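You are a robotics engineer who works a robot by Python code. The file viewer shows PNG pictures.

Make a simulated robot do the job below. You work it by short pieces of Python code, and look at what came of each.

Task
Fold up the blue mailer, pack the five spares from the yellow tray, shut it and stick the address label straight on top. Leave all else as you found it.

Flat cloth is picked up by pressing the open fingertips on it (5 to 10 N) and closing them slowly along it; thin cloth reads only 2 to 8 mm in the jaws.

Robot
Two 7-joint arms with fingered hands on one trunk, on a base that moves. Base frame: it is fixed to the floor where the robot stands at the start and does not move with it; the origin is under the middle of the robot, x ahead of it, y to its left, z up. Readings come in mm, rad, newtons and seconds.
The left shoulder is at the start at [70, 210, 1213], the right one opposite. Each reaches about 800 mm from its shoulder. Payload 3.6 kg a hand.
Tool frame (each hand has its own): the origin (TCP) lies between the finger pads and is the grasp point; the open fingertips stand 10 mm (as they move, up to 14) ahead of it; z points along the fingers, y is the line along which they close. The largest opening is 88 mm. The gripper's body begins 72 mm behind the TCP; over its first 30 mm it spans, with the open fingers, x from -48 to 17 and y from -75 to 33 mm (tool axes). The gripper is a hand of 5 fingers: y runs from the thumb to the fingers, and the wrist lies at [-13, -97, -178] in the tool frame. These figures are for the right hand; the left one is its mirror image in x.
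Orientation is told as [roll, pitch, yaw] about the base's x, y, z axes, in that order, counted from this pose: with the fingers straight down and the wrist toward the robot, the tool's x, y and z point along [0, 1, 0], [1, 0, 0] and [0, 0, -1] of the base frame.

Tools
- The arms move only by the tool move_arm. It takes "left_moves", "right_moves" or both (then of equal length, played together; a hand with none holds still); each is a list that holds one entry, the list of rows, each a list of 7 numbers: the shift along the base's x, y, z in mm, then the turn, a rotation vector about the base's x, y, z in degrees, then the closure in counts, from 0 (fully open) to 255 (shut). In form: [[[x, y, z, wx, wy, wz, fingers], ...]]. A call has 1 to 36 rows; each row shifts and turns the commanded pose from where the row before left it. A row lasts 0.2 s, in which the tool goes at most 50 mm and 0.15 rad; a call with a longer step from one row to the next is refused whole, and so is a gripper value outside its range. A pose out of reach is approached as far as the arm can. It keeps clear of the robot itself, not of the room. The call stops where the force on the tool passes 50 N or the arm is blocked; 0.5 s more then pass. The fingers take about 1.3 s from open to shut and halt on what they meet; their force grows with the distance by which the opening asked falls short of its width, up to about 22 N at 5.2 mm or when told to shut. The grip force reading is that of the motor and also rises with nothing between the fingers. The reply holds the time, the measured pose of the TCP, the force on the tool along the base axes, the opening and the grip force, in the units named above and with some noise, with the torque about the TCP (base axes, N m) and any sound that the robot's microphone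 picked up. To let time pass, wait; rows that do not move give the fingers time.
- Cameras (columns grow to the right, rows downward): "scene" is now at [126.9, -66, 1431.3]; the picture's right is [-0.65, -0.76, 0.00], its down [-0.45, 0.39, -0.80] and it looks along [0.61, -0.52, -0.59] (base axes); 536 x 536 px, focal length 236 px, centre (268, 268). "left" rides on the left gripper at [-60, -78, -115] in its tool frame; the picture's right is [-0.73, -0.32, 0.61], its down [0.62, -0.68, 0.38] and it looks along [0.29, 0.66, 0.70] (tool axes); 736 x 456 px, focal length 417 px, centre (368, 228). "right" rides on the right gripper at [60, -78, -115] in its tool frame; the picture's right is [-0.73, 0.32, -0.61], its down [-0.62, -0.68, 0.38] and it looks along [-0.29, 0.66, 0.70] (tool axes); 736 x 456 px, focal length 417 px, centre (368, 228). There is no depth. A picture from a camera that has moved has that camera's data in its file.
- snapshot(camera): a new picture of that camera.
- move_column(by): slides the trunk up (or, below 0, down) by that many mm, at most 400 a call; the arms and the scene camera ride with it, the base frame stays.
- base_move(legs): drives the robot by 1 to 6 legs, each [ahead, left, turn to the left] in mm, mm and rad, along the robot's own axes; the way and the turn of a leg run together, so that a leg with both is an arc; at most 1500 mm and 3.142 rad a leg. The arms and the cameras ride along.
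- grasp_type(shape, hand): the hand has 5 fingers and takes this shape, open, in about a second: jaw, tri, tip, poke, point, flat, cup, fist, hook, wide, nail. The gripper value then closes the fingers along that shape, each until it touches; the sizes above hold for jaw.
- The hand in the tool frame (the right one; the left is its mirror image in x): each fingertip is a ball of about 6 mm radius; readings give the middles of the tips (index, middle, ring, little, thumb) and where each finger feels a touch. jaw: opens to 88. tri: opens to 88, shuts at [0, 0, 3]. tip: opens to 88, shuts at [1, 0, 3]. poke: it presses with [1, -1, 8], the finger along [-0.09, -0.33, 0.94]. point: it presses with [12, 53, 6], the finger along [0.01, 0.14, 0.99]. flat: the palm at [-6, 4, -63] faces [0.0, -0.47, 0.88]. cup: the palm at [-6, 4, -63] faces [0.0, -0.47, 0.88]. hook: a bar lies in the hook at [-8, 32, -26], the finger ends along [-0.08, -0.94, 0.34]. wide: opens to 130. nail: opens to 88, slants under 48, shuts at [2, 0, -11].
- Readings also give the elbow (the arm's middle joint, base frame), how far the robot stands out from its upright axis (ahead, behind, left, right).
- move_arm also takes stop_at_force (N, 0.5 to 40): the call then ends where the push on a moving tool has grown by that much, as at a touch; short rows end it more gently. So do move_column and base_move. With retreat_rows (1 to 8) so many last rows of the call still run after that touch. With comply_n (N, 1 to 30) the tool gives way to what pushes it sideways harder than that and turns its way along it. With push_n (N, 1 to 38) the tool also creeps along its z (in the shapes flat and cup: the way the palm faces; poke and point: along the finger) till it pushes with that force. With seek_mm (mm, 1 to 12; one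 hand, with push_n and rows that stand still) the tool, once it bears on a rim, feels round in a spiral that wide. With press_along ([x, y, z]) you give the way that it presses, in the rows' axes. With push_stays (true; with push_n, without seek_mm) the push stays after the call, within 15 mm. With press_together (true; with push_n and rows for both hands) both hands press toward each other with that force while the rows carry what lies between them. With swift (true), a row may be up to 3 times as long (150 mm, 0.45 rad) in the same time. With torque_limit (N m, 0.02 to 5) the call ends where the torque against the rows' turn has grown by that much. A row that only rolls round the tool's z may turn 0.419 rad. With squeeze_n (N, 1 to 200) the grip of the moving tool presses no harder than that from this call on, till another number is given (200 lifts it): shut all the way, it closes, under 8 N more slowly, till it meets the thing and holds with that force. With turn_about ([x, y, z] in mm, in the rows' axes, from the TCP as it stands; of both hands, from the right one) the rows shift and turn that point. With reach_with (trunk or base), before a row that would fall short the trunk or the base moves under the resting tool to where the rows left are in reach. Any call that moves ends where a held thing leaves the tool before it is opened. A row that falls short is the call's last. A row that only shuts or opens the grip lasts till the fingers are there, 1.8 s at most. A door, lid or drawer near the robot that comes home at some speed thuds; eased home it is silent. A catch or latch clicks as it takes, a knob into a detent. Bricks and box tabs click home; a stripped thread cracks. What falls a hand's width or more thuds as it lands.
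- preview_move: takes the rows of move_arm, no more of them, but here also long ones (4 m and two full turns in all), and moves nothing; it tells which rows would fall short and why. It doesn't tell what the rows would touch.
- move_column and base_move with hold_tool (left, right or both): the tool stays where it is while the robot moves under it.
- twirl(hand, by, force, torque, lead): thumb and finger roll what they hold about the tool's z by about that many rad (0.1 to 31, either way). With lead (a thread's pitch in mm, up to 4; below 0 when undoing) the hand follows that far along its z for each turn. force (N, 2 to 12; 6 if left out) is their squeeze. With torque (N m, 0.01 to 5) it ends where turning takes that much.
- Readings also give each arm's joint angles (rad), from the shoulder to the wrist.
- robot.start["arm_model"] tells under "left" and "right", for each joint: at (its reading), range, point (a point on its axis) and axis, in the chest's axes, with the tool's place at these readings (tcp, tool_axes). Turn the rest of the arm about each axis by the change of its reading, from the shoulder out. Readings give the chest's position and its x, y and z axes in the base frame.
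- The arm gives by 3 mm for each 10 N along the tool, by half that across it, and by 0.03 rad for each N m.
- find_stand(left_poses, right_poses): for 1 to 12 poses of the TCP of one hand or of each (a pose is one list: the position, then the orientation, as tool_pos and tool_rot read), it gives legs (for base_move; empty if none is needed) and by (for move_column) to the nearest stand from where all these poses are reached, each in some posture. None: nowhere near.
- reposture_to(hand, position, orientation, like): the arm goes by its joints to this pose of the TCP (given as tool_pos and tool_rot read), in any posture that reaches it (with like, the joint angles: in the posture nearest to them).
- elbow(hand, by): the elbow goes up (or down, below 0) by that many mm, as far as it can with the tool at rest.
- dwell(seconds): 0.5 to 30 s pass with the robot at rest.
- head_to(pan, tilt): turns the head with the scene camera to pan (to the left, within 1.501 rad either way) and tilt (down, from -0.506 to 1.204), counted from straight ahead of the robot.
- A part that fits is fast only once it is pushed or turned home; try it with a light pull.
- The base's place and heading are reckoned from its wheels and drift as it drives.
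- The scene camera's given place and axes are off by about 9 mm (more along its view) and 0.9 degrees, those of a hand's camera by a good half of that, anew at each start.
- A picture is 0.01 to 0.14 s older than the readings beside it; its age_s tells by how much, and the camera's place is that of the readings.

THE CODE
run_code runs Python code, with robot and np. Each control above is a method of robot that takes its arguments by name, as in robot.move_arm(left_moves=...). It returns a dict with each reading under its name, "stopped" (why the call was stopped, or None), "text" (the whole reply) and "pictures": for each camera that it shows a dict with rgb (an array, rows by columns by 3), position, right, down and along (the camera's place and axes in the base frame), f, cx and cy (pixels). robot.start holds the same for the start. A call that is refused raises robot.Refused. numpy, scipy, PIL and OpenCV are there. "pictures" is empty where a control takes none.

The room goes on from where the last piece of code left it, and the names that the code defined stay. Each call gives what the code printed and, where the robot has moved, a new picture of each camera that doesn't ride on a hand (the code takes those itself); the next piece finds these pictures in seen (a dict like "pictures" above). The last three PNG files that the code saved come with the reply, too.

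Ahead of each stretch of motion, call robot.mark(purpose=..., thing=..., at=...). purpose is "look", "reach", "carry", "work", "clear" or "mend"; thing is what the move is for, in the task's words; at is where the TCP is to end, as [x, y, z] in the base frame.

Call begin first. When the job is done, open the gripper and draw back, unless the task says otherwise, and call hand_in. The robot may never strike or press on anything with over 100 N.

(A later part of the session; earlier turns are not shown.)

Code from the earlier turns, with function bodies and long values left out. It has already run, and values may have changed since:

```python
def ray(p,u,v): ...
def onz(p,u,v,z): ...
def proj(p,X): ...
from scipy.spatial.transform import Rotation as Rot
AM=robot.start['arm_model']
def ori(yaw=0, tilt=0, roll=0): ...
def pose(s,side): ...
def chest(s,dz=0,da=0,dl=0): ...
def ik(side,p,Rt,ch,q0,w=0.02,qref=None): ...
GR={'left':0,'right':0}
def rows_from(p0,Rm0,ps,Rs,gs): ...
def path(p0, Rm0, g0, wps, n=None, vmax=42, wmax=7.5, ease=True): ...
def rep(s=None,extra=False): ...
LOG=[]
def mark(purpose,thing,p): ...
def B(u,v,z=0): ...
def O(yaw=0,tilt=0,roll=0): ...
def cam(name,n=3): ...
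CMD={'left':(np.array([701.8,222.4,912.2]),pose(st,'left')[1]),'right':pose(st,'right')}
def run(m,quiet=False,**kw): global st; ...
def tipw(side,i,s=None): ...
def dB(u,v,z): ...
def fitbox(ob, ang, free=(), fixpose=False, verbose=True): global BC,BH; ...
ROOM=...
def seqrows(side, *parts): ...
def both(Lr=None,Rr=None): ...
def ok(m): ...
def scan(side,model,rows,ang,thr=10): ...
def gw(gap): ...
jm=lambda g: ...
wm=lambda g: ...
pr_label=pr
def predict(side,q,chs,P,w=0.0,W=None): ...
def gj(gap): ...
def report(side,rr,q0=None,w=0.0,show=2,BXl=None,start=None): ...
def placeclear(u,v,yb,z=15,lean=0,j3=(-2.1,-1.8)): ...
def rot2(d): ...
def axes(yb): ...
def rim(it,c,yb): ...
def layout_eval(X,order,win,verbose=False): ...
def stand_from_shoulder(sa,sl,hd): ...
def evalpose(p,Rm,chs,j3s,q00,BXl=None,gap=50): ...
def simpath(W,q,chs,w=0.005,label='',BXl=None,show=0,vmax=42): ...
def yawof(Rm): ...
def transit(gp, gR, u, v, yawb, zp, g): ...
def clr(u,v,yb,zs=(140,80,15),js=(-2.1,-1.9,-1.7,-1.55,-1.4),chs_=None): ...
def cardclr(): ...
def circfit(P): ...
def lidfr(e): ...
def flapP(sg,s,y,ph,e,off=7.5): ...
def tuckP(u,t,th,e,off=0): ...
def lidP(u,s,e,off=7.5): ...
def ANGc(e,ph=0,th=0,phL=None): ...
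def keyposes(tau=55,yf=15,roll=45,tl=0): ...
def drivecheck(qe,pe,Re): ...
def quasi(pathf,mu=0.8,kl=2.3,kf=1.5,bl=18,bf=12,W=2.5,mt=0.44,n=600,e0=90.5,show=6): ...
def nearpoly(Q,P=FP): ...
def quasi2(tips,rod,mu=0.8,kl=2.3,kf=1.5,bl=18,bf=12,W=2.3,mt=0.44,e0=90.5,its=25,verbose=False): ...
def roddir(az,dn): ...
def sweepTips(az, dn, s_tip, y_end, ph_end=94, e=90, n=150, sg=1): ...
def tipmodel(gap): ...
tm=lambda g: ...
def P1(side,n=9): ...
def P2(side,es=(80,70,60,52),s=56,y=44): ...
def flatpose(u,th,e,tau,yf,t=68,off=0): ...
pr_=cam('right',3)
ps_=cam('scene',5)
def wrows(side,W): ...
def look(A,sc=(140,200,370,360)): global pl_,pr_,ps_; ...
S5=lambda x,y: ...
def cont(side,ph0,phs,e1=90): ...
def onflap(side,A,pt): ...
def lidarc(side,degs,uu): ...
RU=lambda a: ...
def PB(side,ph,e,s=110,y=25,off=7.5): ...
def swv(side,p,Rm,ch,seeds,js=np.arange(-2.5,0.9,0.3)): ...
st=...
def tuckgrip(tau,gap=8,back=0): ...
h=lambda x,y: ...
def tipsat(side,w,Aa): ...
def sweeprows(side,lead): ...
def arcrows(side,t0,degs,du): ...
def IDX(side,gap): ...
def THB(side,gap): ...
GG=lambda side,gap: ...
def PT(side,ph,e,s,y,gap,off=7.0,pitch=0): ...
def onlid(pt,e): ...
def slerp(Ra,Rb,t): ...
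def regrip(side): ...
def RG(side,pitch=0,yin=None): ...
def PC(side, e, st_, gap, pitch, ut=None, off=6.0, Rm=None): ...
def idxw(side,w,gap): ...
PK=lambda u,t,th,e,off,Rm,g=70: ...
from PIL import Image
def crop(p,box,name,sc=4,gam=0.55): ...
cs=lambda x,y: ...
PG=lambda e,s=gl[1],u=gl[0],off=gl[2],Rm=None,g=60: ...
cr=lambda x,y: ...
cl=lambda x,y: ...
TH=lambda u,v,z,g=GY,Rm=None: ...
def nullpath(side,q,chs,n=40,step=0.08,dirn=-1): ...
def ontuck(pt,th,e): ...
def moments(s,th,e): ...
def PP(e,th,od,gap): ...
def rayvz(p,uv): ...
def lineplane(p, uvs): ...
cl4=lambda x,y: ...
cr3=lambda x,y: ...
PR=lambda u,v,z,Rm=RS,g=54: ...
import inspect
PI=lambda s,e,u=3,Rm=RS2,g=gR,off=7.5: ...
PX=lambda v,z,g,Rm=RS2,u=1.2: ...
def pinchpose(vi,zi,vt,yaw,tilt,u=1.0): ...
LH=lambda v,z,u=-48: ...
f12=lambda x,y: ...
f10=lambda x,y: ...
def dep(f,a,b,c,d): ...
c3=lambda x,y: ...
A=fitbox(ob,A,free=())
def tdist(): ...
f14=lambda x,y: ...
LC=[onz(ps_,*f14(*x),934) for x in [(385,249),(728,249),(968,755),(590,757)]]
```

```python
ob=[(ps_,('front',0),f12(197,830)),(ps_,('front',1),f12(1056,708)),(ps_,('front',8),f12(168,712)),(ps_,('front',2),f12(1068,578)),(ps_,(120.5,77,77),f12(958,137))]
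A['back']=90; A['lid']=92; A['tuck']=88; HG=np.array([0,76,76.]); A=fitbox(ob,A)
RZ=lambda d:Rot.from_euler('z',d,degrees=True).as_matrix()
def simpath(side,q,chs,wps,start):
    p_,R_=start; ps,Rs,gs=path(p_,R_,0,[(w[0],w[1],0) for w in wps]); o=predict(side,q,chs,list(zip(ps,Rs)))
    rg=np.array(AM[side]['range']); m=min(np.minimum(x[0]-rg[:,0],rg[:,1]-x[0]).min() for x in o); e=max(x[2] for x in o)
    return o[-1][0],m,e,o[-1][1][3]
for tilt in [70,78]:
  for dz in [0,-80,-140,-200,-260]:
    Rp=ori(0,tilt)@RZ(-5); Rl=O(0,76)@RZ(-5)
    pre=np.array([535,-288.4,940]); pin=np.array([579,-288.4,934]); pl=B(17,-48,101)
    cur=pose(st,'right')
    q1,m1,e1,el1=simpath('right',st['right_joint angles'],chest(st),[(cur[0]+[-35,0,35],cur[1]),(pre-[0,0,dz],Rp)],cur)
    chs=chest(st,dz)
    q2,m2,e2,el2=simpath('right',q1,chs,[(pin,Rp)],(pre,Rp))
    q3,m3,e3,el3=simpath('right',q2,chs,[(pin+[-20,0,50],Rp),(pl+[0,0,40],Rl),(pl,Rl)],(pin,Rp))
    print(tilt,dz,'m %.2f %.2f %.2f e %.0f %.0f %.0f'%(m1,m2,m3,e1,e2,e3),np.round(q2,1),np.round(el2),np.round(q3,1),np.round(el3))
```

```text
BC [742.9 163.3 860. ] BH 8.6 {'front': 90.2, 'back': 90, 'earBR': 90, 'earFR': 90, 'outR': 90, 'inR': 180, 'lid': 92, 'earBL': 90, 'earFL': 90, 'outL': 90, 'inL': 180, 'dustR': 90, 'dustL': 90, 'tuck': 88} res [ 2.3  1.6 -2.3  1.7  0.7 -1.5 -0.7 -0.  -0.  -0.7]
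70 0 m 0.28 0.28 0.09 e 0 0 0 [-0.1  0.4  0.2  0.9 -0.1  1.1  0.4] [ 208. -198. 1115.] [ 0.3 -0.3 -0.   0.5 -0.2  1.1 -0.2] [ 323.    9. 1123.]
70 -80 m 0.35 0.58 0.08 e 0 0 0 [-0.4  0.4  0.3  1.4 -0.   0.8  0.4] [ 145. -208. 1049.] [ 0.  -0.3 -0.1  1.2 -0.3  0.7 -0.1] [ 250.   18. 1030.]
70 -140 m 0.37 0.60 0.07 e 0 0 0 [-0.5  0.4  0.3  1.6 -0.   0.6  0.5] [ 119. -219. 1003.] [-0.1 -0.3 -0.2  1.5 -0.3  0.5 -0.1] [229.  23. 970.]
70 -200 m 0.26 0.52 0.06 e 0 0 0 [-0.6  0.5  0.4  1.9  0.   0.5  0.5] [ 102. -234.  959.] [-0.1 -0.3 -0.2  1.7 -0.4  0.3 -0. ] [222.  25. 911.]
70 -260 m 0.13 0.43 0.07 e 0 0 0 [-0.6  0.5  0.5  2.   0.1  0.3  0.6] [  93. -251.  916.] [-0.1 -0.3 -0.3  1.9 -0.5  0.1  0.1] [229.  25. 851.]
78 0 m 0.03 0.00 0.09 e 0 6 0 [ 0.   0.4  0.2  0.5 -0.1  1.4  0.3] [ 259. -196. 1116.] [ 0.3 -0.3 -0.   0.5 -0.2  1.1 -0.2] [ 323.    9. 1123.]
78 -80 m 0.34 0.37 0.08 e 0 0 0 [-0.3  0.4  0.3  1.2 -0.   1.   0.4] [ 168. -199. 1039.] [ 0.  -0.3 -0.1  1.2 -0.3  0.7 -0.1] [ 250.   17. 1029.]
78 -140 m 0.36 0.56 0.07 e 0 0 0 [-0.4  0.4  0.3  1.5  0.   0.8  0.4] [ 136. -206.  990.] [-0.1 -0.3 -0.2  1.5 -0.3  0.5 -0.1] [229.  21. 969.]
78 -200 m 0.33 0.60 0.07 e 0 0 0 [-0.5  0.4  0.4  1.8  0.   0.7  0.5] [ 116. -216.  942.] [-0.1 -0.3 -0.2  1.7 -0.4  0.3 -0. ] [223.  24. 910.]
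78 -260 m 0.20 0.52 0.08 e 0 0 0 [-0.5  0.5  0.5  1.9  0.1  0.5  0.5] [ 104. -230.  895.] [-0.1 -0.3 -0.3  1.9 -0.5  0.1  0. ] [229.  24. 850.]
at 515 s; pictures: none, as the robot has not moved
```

```python
def prev(side,wps,start=None):
    p_,R_=start or pose(st,side); rr=[]
    for w in wps:
        rr+=rows_from(p_,R_,[w[0]],[w[1]],[w[2] if len(w)>2 else 0]); p_,R_=w[0],w[1]
    r=robot.preview_move(**{side+'_moves':[rr]}); print(r['text'][:900]); return r
cur=pose(st,'right')
for dz in [100,160]:
    up=np.array([0,0,dz]); Rp=ori(0,76)@RZ(-5); Rl=O(0,76)@RZ(-5)
    r=prev('right',[(cur[0]+[-35,0,35],cur[1]),(pre+up,Rp),(pin+up,Rp),(pin+up+[-20,0,50],Rp),(pl+up+[0,0,40],Rl),(pl+up,Rl),(pl+up+[-50,-8,0],Rl)])
chs=chest(st,-120)
q3=ik('right',pl,Rl,chs,[-0.1,-0.3,-0.2,1.4,-0.3,0.5,-0.1])[0]
for q,e in nullpath('right',q3,chs,n=30,dirn=1)[::3]: print(np.round(q,2),np.round(e))
```

```text
every row is in reach
right fingertips at the last pose, as now bent (base frame): [[658.0, -137.0, 1080.0], [605.0, -132.0, 1070.0], [596.0, -145.0, 1069.0], [589.0, -153.0, 1071.0], [647.0, -138.0, 1037.0]]
every row is in reach
right fingertips at the last pose, as now bent (base frame): [[658.0, -137.0, 1140.0], [605.0, -132.0, 1130.0], [596.0, -145.0, 1129.0], [589.0, -153.0, 1131.0], [647.0, -138.0, 1097.0]]
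[-0.  -0.2 -0.3  1.4  0.1  0.6 -0.4] [245. -20. 979.]
[-0.  -0.2 -0.3  1.4 -0.   0.6 -0.3] [240.  -5. 982.]
[-0.1 -0.3 -0.2  1.4 -0.2  0.6 -0.2] [236.  11. 986.]
[-0.1 -0.4 -0.1  1.4 -0.4  0.6 -0.1] [233.  28. 992.]
[-0.1 -0.4 -0.   1.4 -0.6  0.6  0.1] [232.  45. 999.]
[-0.1 -0.5  0.1  1.4 -0.8  0.7  0.2] [ 233.   63. 1008.]
[-0.1 -0.6  0.2  1.4 -0.9  0.7  0.2] [ 236.   82. 1019.]
[-0.  -0.7  0.3  1.4 -1.1  0.8  0.3] [ 241.  100. 1032.]
[ 0.  -0.8  0.4  1.4 -1.2  0.9  0.4] [ 250.  118. 1046.]
[ 0.1 -0.8  0.6  1.4 -1.3  1.   0.4] [ 260.  132. 1062.]
at 515 s; pictures: scene
```

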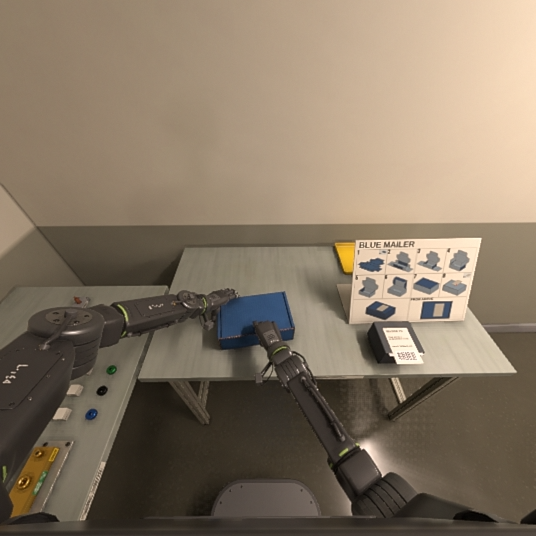

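```python
for k in ['left','right']: CMD[k]=pose(st,k)
pL,RL=CMD['left']; pR,RR=CMD['right']
RSB=O(-50,15); SB=B(-65,45,160)
Lr=seqrows('left',([(pL+dB(-3,11,2),RL,gw(124))],dict(n=3,ease=False)),([(pL+dB(-3,13,45),RL,gw(124)),(B(-85,50,135),O(-48,13),gw(100)),(SB,RSB,gw(12))],dict(n=7)))
Rr=seqrows('right',([(pR+dB(1,-3,1),RR,gj(42))],dict(n=3,ease=False)),([(pR+dB(8,-14,20),RR,gj(66)),(pR+dB(30,-50,50),RR,gj(80))],dict(n=5)))
scan('left',wm,Lr,A,thr=5); scan('right',tm,Rr,A,thr=5)
m=both(Lr,Rr); ok(m)
mark('clear','blue mailer',SB)
run(m)
look(A); crop(ps_,(205,280,305,355),'s.png',12,0.7)
```

```text
r 0 [  4. -66.  68.] [(1, 'th', 'front'), (3, 'tip1', 'lid'), (4, 'th', 'tuck')]
r 1 [  4. -67.  69.] [(3, 'th', 'front'), (5, 'tip1', 'lid')]
10 rows: every row is in reach
  cmd-meas left [4.9 4.2 1.9]
  cmd-meas right [-4.3  0.6  0.3]
t 518.5 stopped: None
  left [ 772.8  230.1 1018.1] yaw -43.0 tilt 14.7 roll 0.6 F [0.2 0.8 0.2] gap 13.7 gf 0.8 q [1.45, 0.53, -2.19, 1.3, -0.43, -0.04, 2.09]
  right [638.6 112.8 977.8] yaw 25.6 tilt 38.3 roll 0.0 F [0.2 0.7 0.1] gap 79.6 gf 0.0 q [-0.09, 0.15, -0.49, 1.71, -0.13, -0.24, 0.23]
  > left joints allow a turn about the tool's z of: [1.047, -2.618]
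  > right joints allow a turn about the tool's z of: [0.175, -2.094]
  > stops so far: 1, the hardest at 52 N
at 519 s; pictures: scene, r.png, l.png, s.png
```

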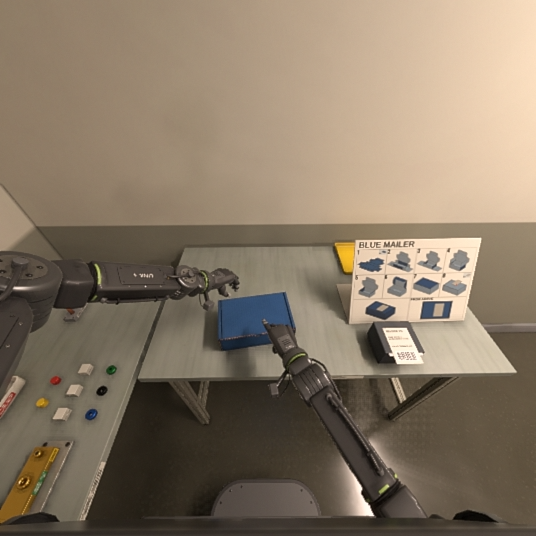

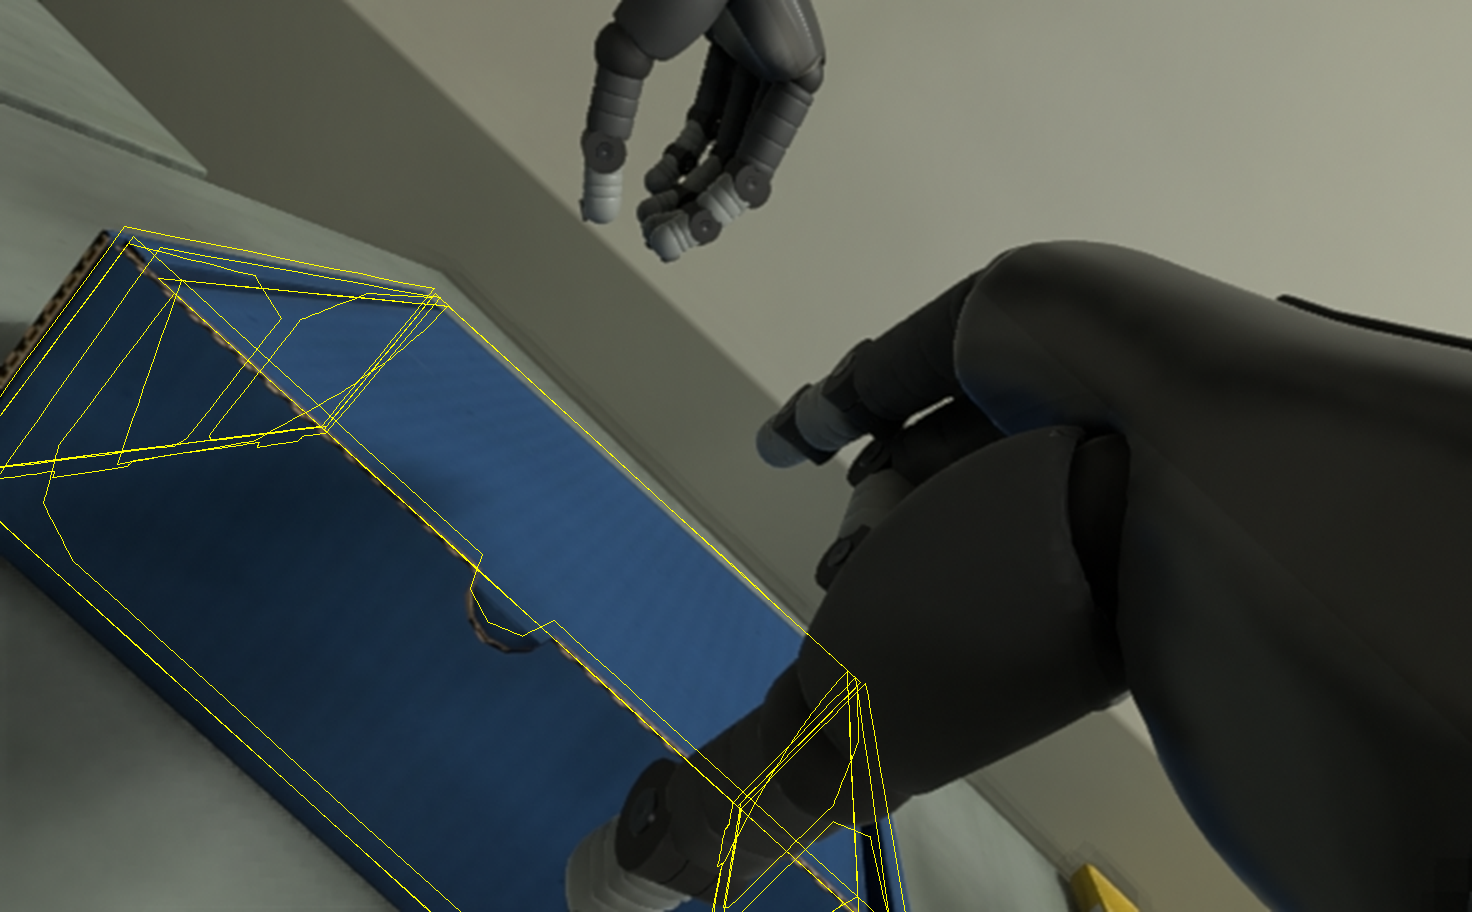

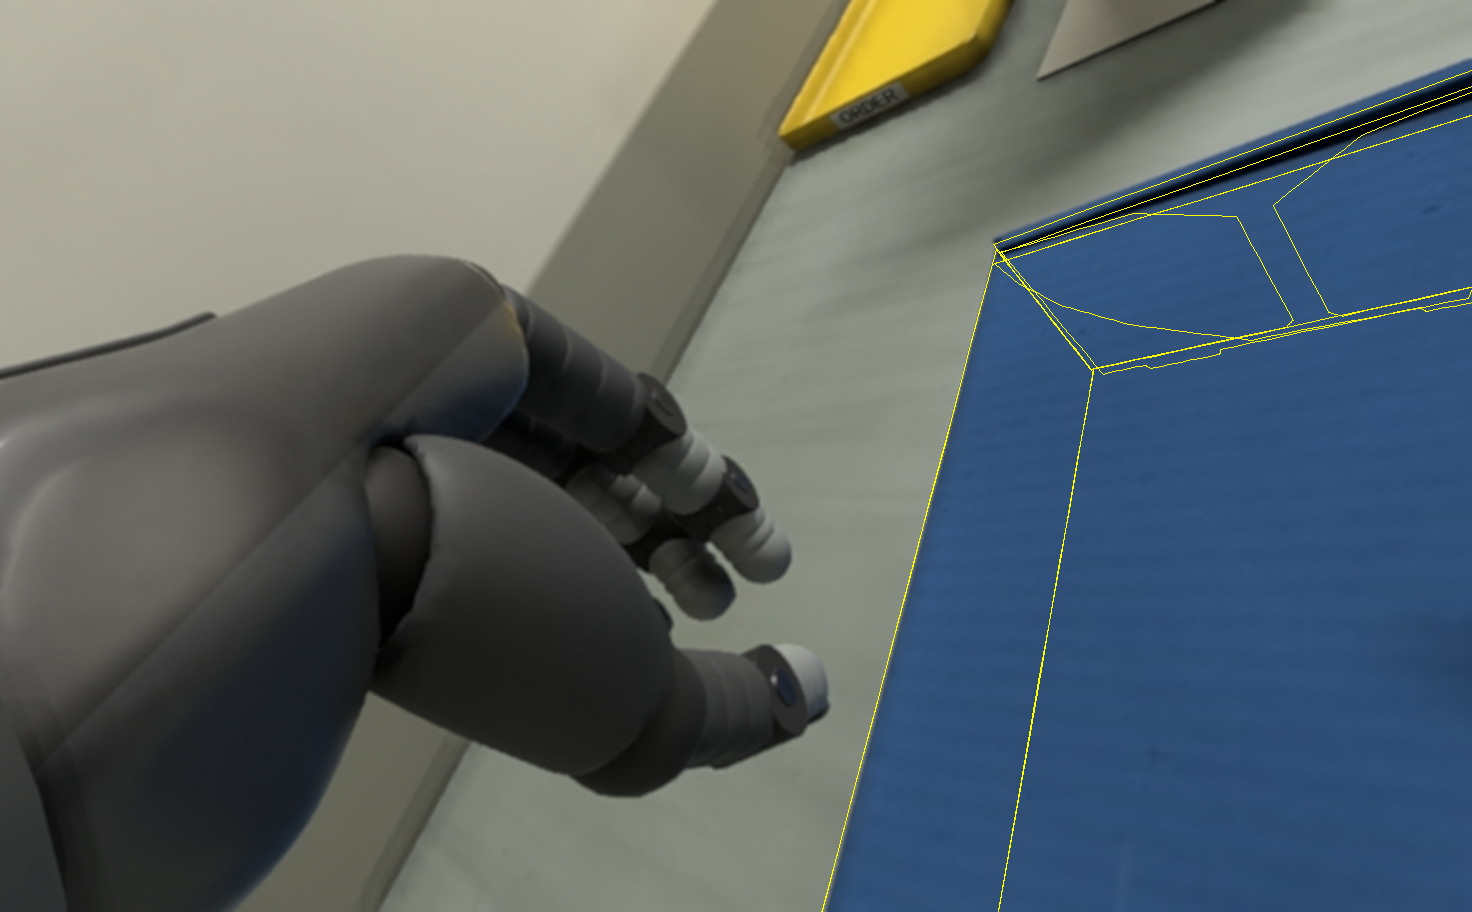

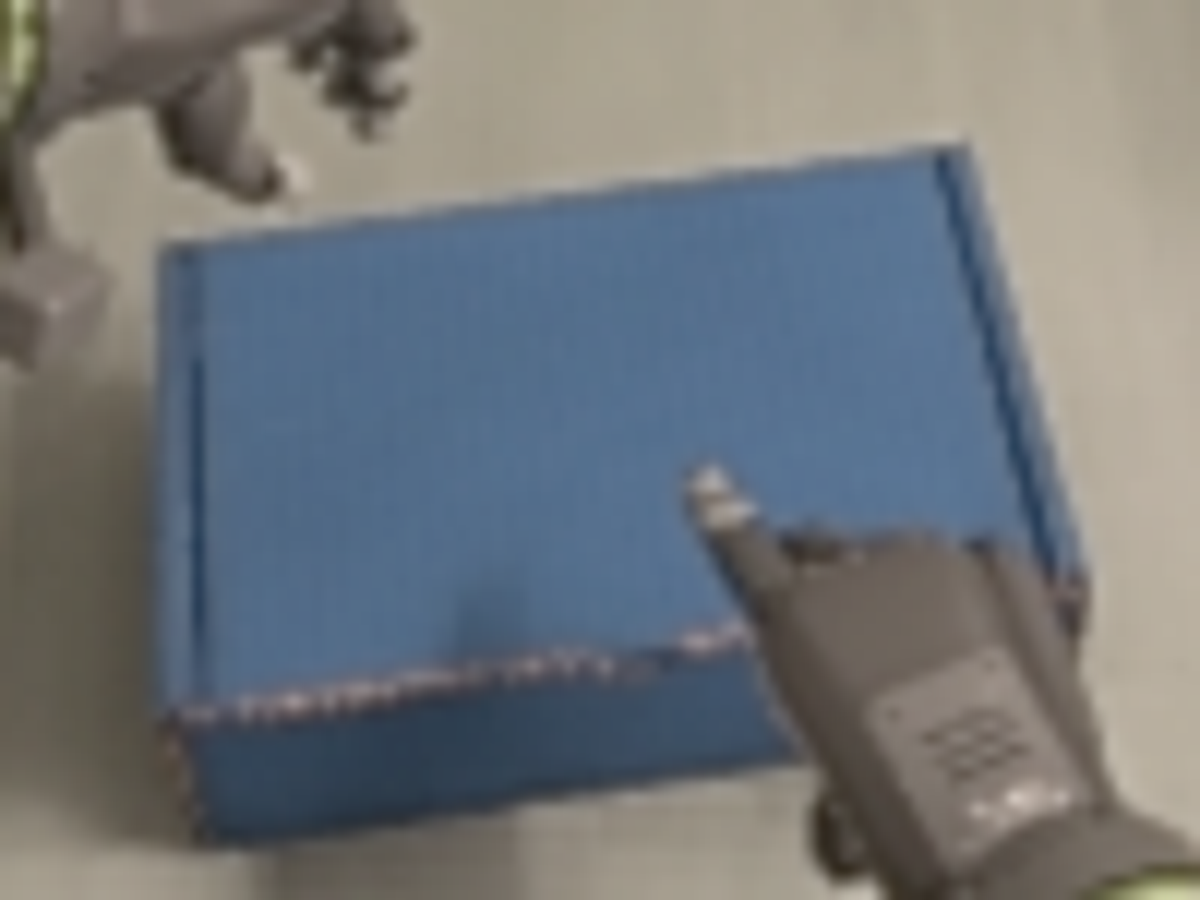

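```python
Rp=ori(0,76)@RZ(-5); pre=np.array([532,-288.4,936.]); DZ=120
mark('reach','address label',pre)
st=robot.grasp_type(shape='jaw',hand='right'); LOG.append(st); GR['right']=0
CMD['right']=pose(st,'right')
Rr=seqrows('right',([(pre+[0,0,DZ],Rp,gj(36))],dict(vmax=42)))
scan('right',jm,Rr,A,thr=15); report('right',Rr,show=4)
m=both(None,Rr)
if ok(m):
    run(m)
    st=robot.move_column(by=-DZ,hold_tool='left'); LOG.append(st); rep()
    for k in ['left','right']: CMD[k]=pose(st,k)
    pr_=cam('right',3); ps_=cam('scene',5)
    crop(pr_,(0,0,736,456),'r.png',2,0.6)
```

```text
3 [ 600.  -33. 1006.] [-0.4  0.3 -0.2  1.8 -0.1  0.1  0.3] e0 m0.66 elb [ 137. -167. 1115.] card 219(22) lid-arm 228 hand 107(0) wall 549
7 [ 556. -196. 1038.] [-0.6  0.4  0.2  1.7 -0.   0.6  0.3] e0 m0.60 elb [  96. -194. 1141.] card 237(25) lid-arm 348 hand 274(0) wall 608
10 [ 532. -288. 1056.] [-0.5  0.4  0.3  1.5  0.1  0.9  0.4] e0 m0.51 elb [ 100. -209. 1146.] card 266(25) lid-arm 419 hand 366(12) wall 639
min card, box-arm, box-hand, wall [213. 158.  26. 504.]
11 rows: every row is in reach
  cmd-meas right [ 0.3 -0.8 -0.1]
t 523.1 stopped: None
  left [ 771.9  228.8 1018.9] yaw -43.0 tilt 14.7 roll 0.7 F [0.2 0.5 0.4] gap 12.0 gf 0.0 q [1.45, 0.53, -2.19, 1.3, -0.43, -0.03, 2.09]
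  right [ 531.7 -287.6 1056.1] yaw 20.2 tilt 75.3 roll -19.7 F [0.5 0.8 0.6] gap 35.2 gf 0.0 q [-0.56, 0.4, 0.32, 1.57, 0.1, 0.9, 0.36]
  > right joints allow a turn about the tool's z of: [1.222, -2.443]
  > stops so far: 1, the hardest at 52 N
t 525.4 stopped: None
  left [ 773.9  228.4 1019.8] yaw -43.0 tilt 14.7 roll 0.6 F [ 0.  -0.1 -0.2] gap 12.0 gf 0.1 q [1.89, 0.52, -2.46, 1.54, -0.38, -0.02, 2.33]
  right [ 531.3 -288.1  937.2] yaw 20.2 tilt 75.3 roll -19.7 F [ 0.  -0.1  0.1] gap 35.2 gf 0.1 q [-0.56, 0.39, 0.33, 1.57, 0.08, 0.9, 0.37]
  > stops so far: 1, the hardest at 52 N
at 525 s; pictures: scene, r.png
```

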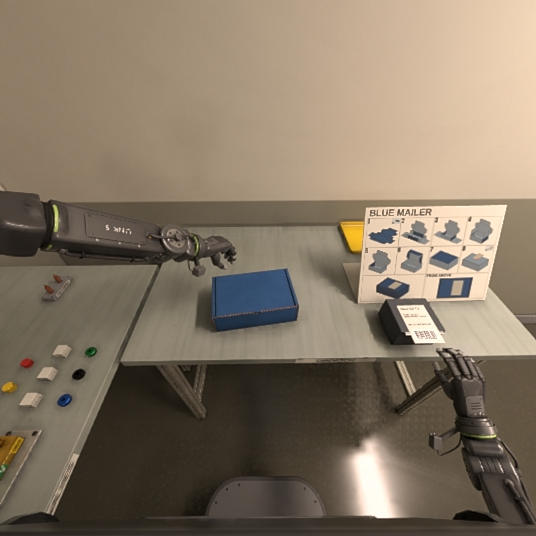

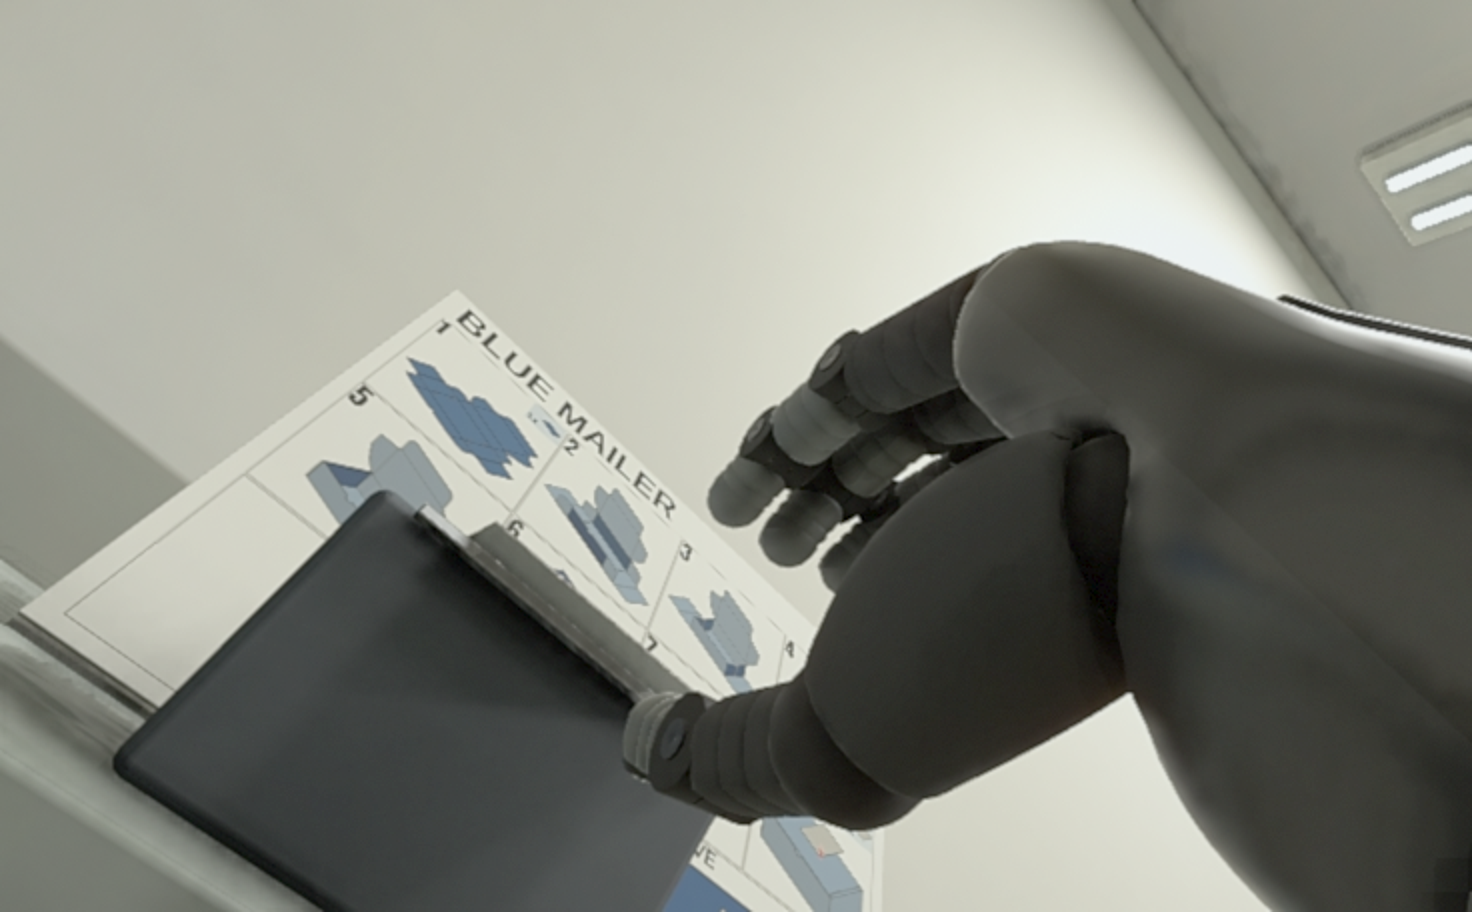

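```python
crop(pr_,(190,235,370,365),'a.png',7,0.6)
crop(ps_,(370,290,460,360),'b.png',14,1.3)
print(st['right_fingertips'])
```

```text
[[5.5, 23.6, 3.1], [-9.3, 23.7, 3.3], [-22.6, 25.4, 0.0], [-35.5, 25.8, -9.9], [0.4, -24.6, 2.8]]
at 525 s; pictures: a.png, b.png
```

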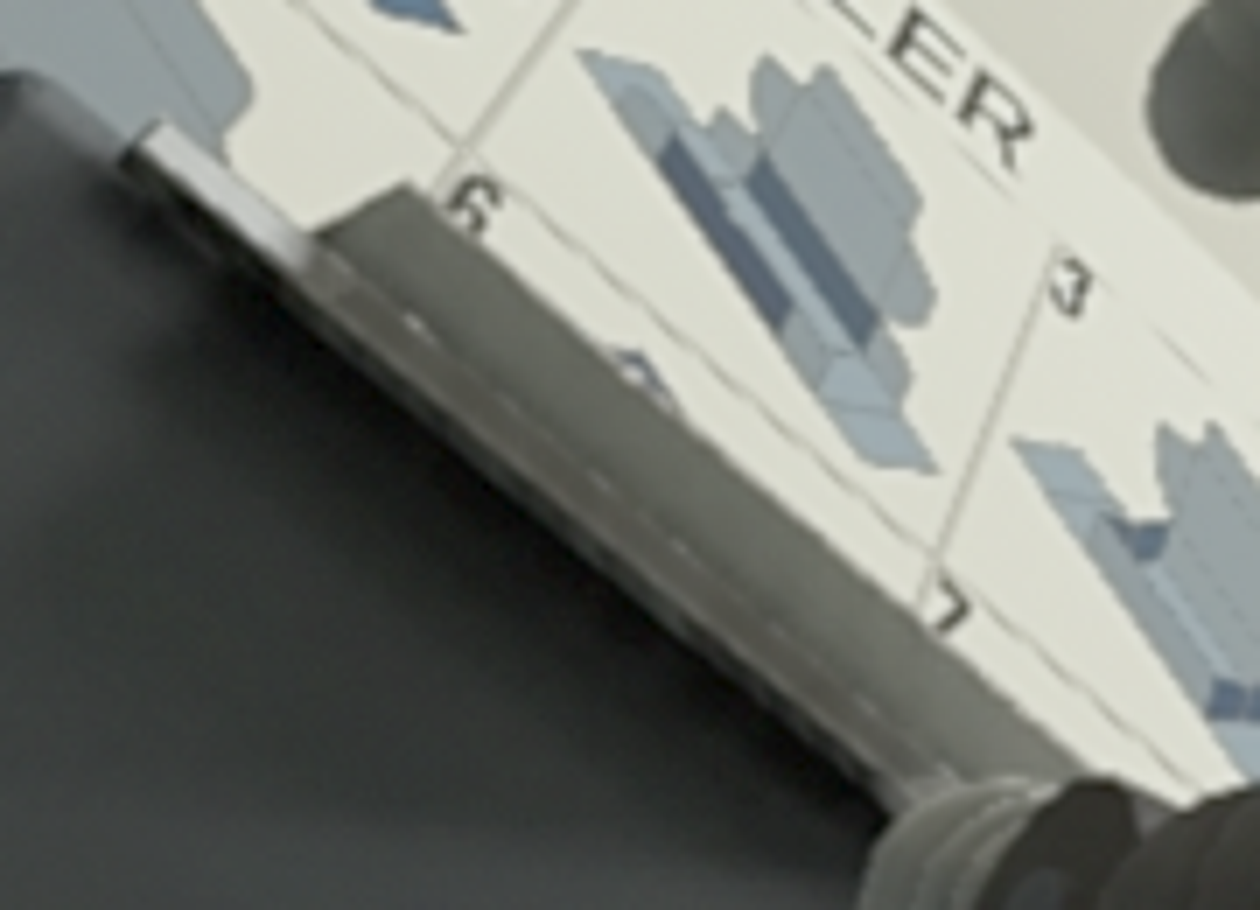

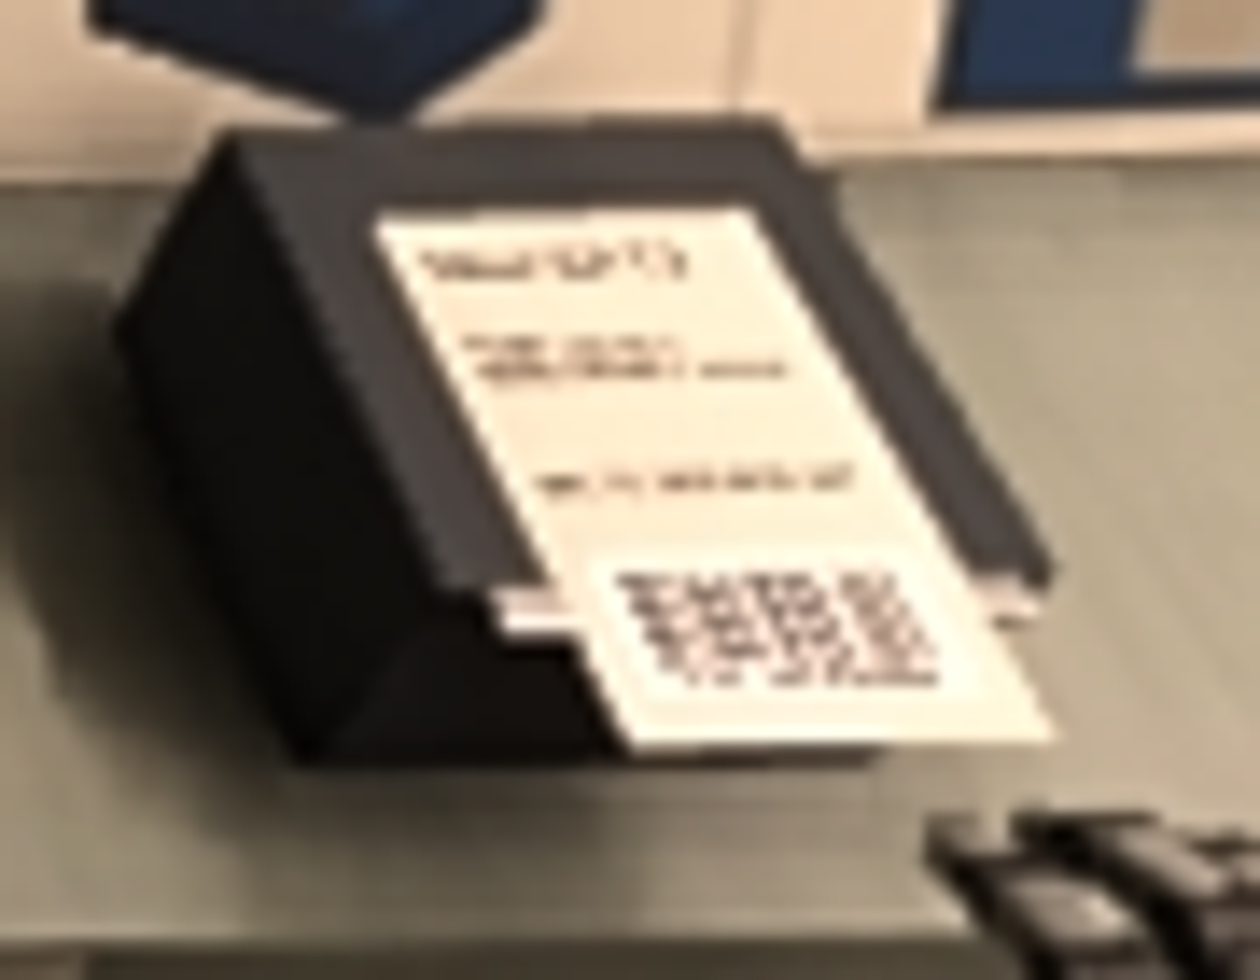

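```python
fa=lambda x,y:(190+x/7,235+y/7); fb=lambda x,y:(370+x/14,290+y/14)
def tri2(*obs):
    M=np.zeros((3,3)); b=np.zeros(3); L=[]
    for p,uv,w in obs:
        o,d=ray(p,*uv); d=d/np.linalg.norm(d); Pm=np.eye(3)-np.outer(d,d); M+=w*Pm; b+=w*Pm@o; L.append((o,Pm))
    x=np.linalg.solve(M,b); return x,[round(float(np.linalg.norm(Pm@(x-o))),1) for o,Pm in L]
c,res=tri2((pr_,fa(408,182),4),(ps_,fb(633,750),1)); print('corner',c,res)
b_,res=tri2((pr_,fa(160,121),4),(ps_,fb(510,625),1)); print('bar',b_,res)
zl=c[2]
print('near edge',onz(pr_,*fa(408,182),zl),onz(pr_,*fa(1090,775),zl),'at bar',onz(pr_,*fa(312,234),zl),onz(pr_,*fa(850,690),zl))
LC=[onz(ps_,*fb(*x),zl) for x in [(374,214),(750,208),(1060,741),(633,750)]]; print(np.round(LC,1))
for i in (0,1,4): print(i,(proj(pr_,tipw('right',i)))*2)
```

```text
corner [ 570.3 -250.   932.1] [0.2, 0.9]
bar [ 595.1 -238.1  931.9] [0.3, 1.3]
near edge [ 570.7 -249.9  932.1] [ 572.7 -306.9  932.1] at bar [ 593.9 -249.6  932.1] [ 595.  -297.9  932.1]
[[ 687.7 -250.9  932.1]
 [ 688.7 -328.5  932.1]
 [ 571.6 -328.6  932.1]
 [ 570.3 -251.1  932.1]]
0 [745.3 499.1]
1 [798.  542.9]
4 [677.6 734.3]
at 525 s; pictures: none, as the robot has not moved
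```

```python
pin=np.array([577,-288.3,933.2]); Rp=ori(0.3,76)@RZ(-5)
Rr=seqrows('right',([(pin,Rp,gj(20))],dict(n=4)),1)
Rr+=[[0,0,0,0,0,0,gj(10)],[0,0,0,0,0,0,255],[0,0,0,0,0,0,255]]
mark('reach','address label',pin)
run(both(None,Rr),squeeze_n=12)
print(st['right_fingertips'])
pr_=cam('right',3); ps_=cam('scene',5)
crop(pr_,(150,150,550,456),'a.png',3,0.5); crop(ps_,(370,290,460,360),'b.png',14,1.3)
```

```text
cmd-meas right [ 1.6 -1.4 -1.4]
t 528.3 stopped: None
  left [ 771.5  228.6 1019.2] yaw -43.0 tilt 14.7 roll 0.6 F [0.4 0.2 0.1] gap 12.0 gf 0.0 q [1.88, 0.52, -2.46, 1.54, -0.39, -0.02, 2.33]
  right [ 575.4 -286.9  934.6] yaw 21.2 tilt 75.2 roll -19.9 F [ 1.6 -0.5  2.9] gap 0.7 gf 12.3 q [-0.42, 0.42, 0.27, 1.48, 0.06, 0.86, 0.37]
  > left_mean force: [0.2, -0.13, 0.21]
  > right_mean force: [0.25, -0.03, 0.98]
  > right_touch: [[5.1, 2.9, 4.5], [-8.9, 2.0, 4.5], [-23.2, -0.1, 1.6], -, [-0.8, 0.2, 0.4]]
  > right joints allow a turn about the tool's z of: [1.222, -2.443]
  > stops so far: 1, the hardest at 52 N
[[4.2, 6.0, 2.9], [-10.1, 5.5, 3.6], [-22.5, 3.6, 0.4], [-35.6, 2.9, -9.3], [0.7, -2.6, 0.7]]
at 528 s; pictures: scene, a.png, b.png
```

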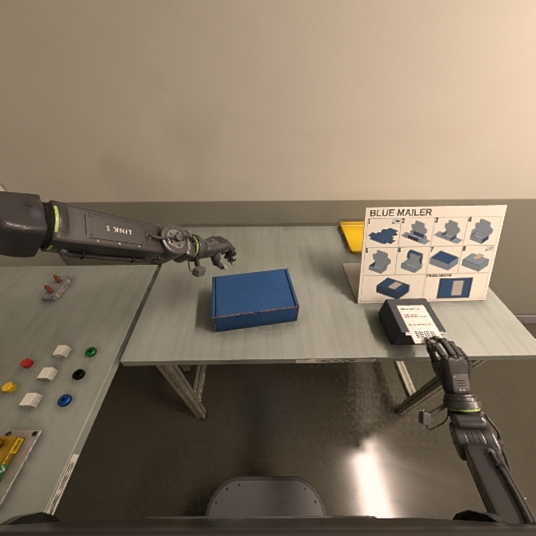

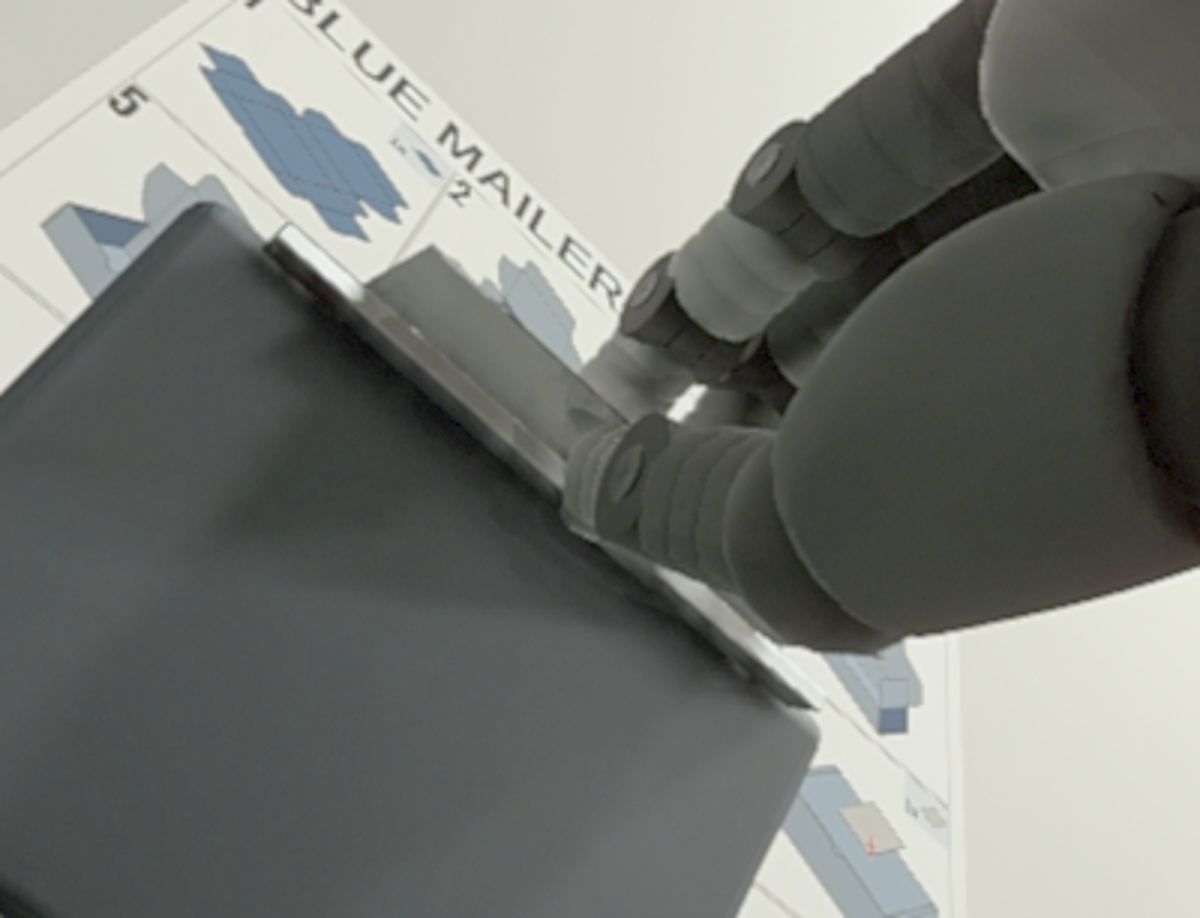

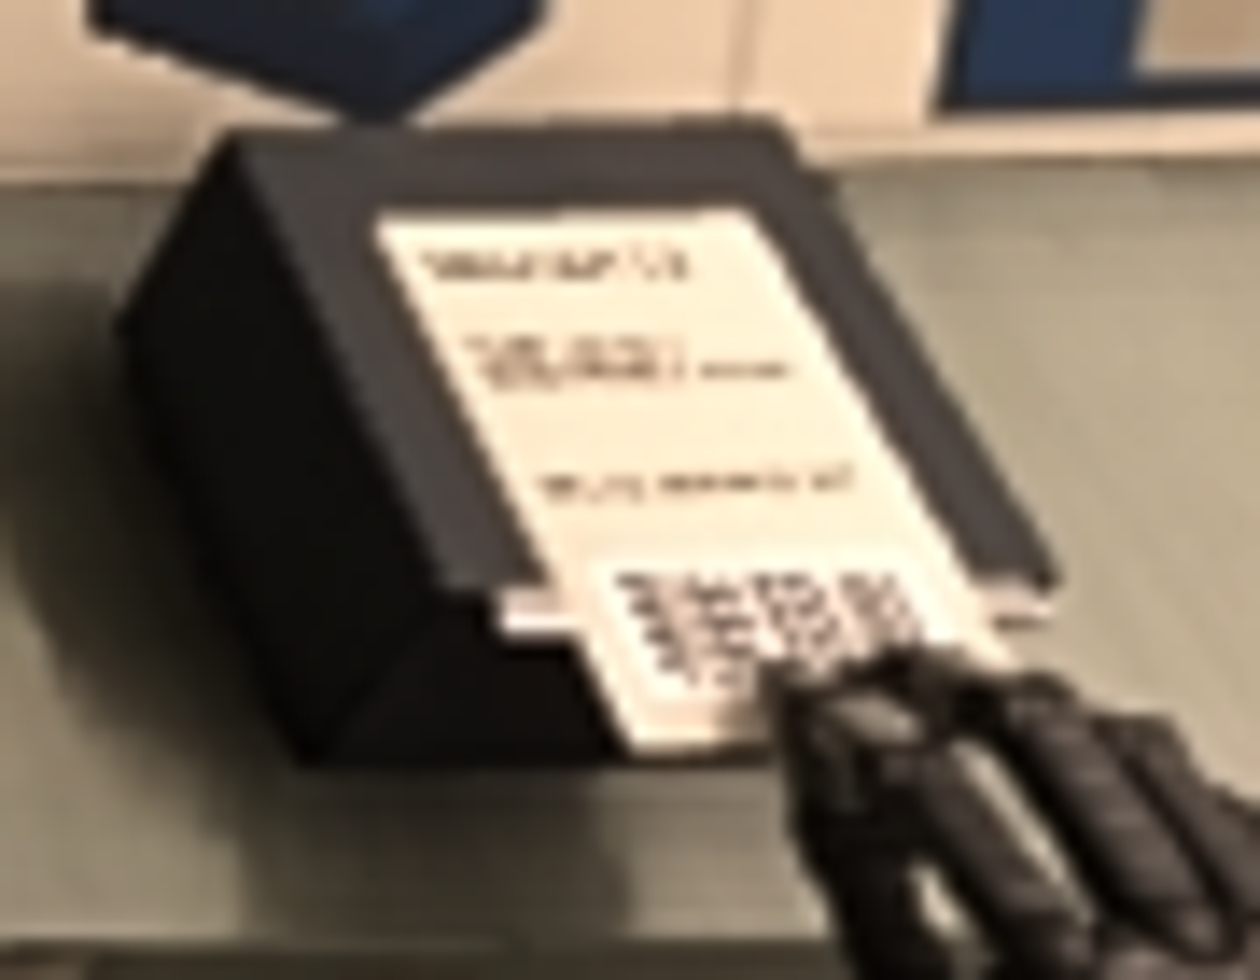

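```python
CMD['right']=(pose(st,'right')[0],Rp); p0=CMD['right'][0]
Rr=seqrows('right',([(p0+[-8,0,6],Rp,255),(p0+[-24,0,30],Rp,255)],dict(n=7)))
mark('work','address label',p0+[-24,0,30])
run(both(None,Rr),stop_at_force=8)
print(st['right_fingertips'])
pr_=cam('right',3); ps_=cam('scene',5)
crop(pr_,(100,100,550,456),'a.png',3,0.5); crop(ps_,(370,290,480,375),'b.png',11,1.3)
```

```text
cmd-meas right [-21.1   0.4  29.7]
t 529.5 stopped: stopped in row 3 (right hand): the force on the tool changed by as much as was asked; the commanded pose now lies on the row's line, as far along as the tool got
  left [ 771.2  228.2 1019.1] yaw -43.0 tilt 14.6 roll 0.6 F [ 0.2  0.6 -0.7] gap 12.0 gf 0.1 q [1.88, 0.52, -2.46, 1.54, -0.39, -0.02, 2.33]
  right [ 572.5 -287.3  934.9] yaw 21.0 tilt 75.3 roll -19.9 F [-1.   0.9  2.2] gap 0.0 gf 12.2 q [-0.43, 0.42, 0.28, 1.49, 0.06, 0.86, 0.38]
  > right_touch: [[4.4, 2.0, 3.8], [-8.0, 0.0, 3.7], [-23.0, -2.6, 0.3], -, [-0.5, -0.4, 1.1]]
  > right joints allow a turn about the tool's z of: [1.222, -2.443]
  > stops so far: 1, the hardest at 52 N
  > stopped in row 3 (right hand): the force on the tool changed by as much as was asked; the commanded pose now lies on the row's line, as far along as the tool got
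[[5.0, 5.6, 2.6], [-9.1, 4.1, 3.4], [-22.5, 1.4, -0.3], [-35.6, 2.9, -9.3], [1.8, -3.3, 1.5]]
at 530 s; pictures: scene, a.png, b.png
```

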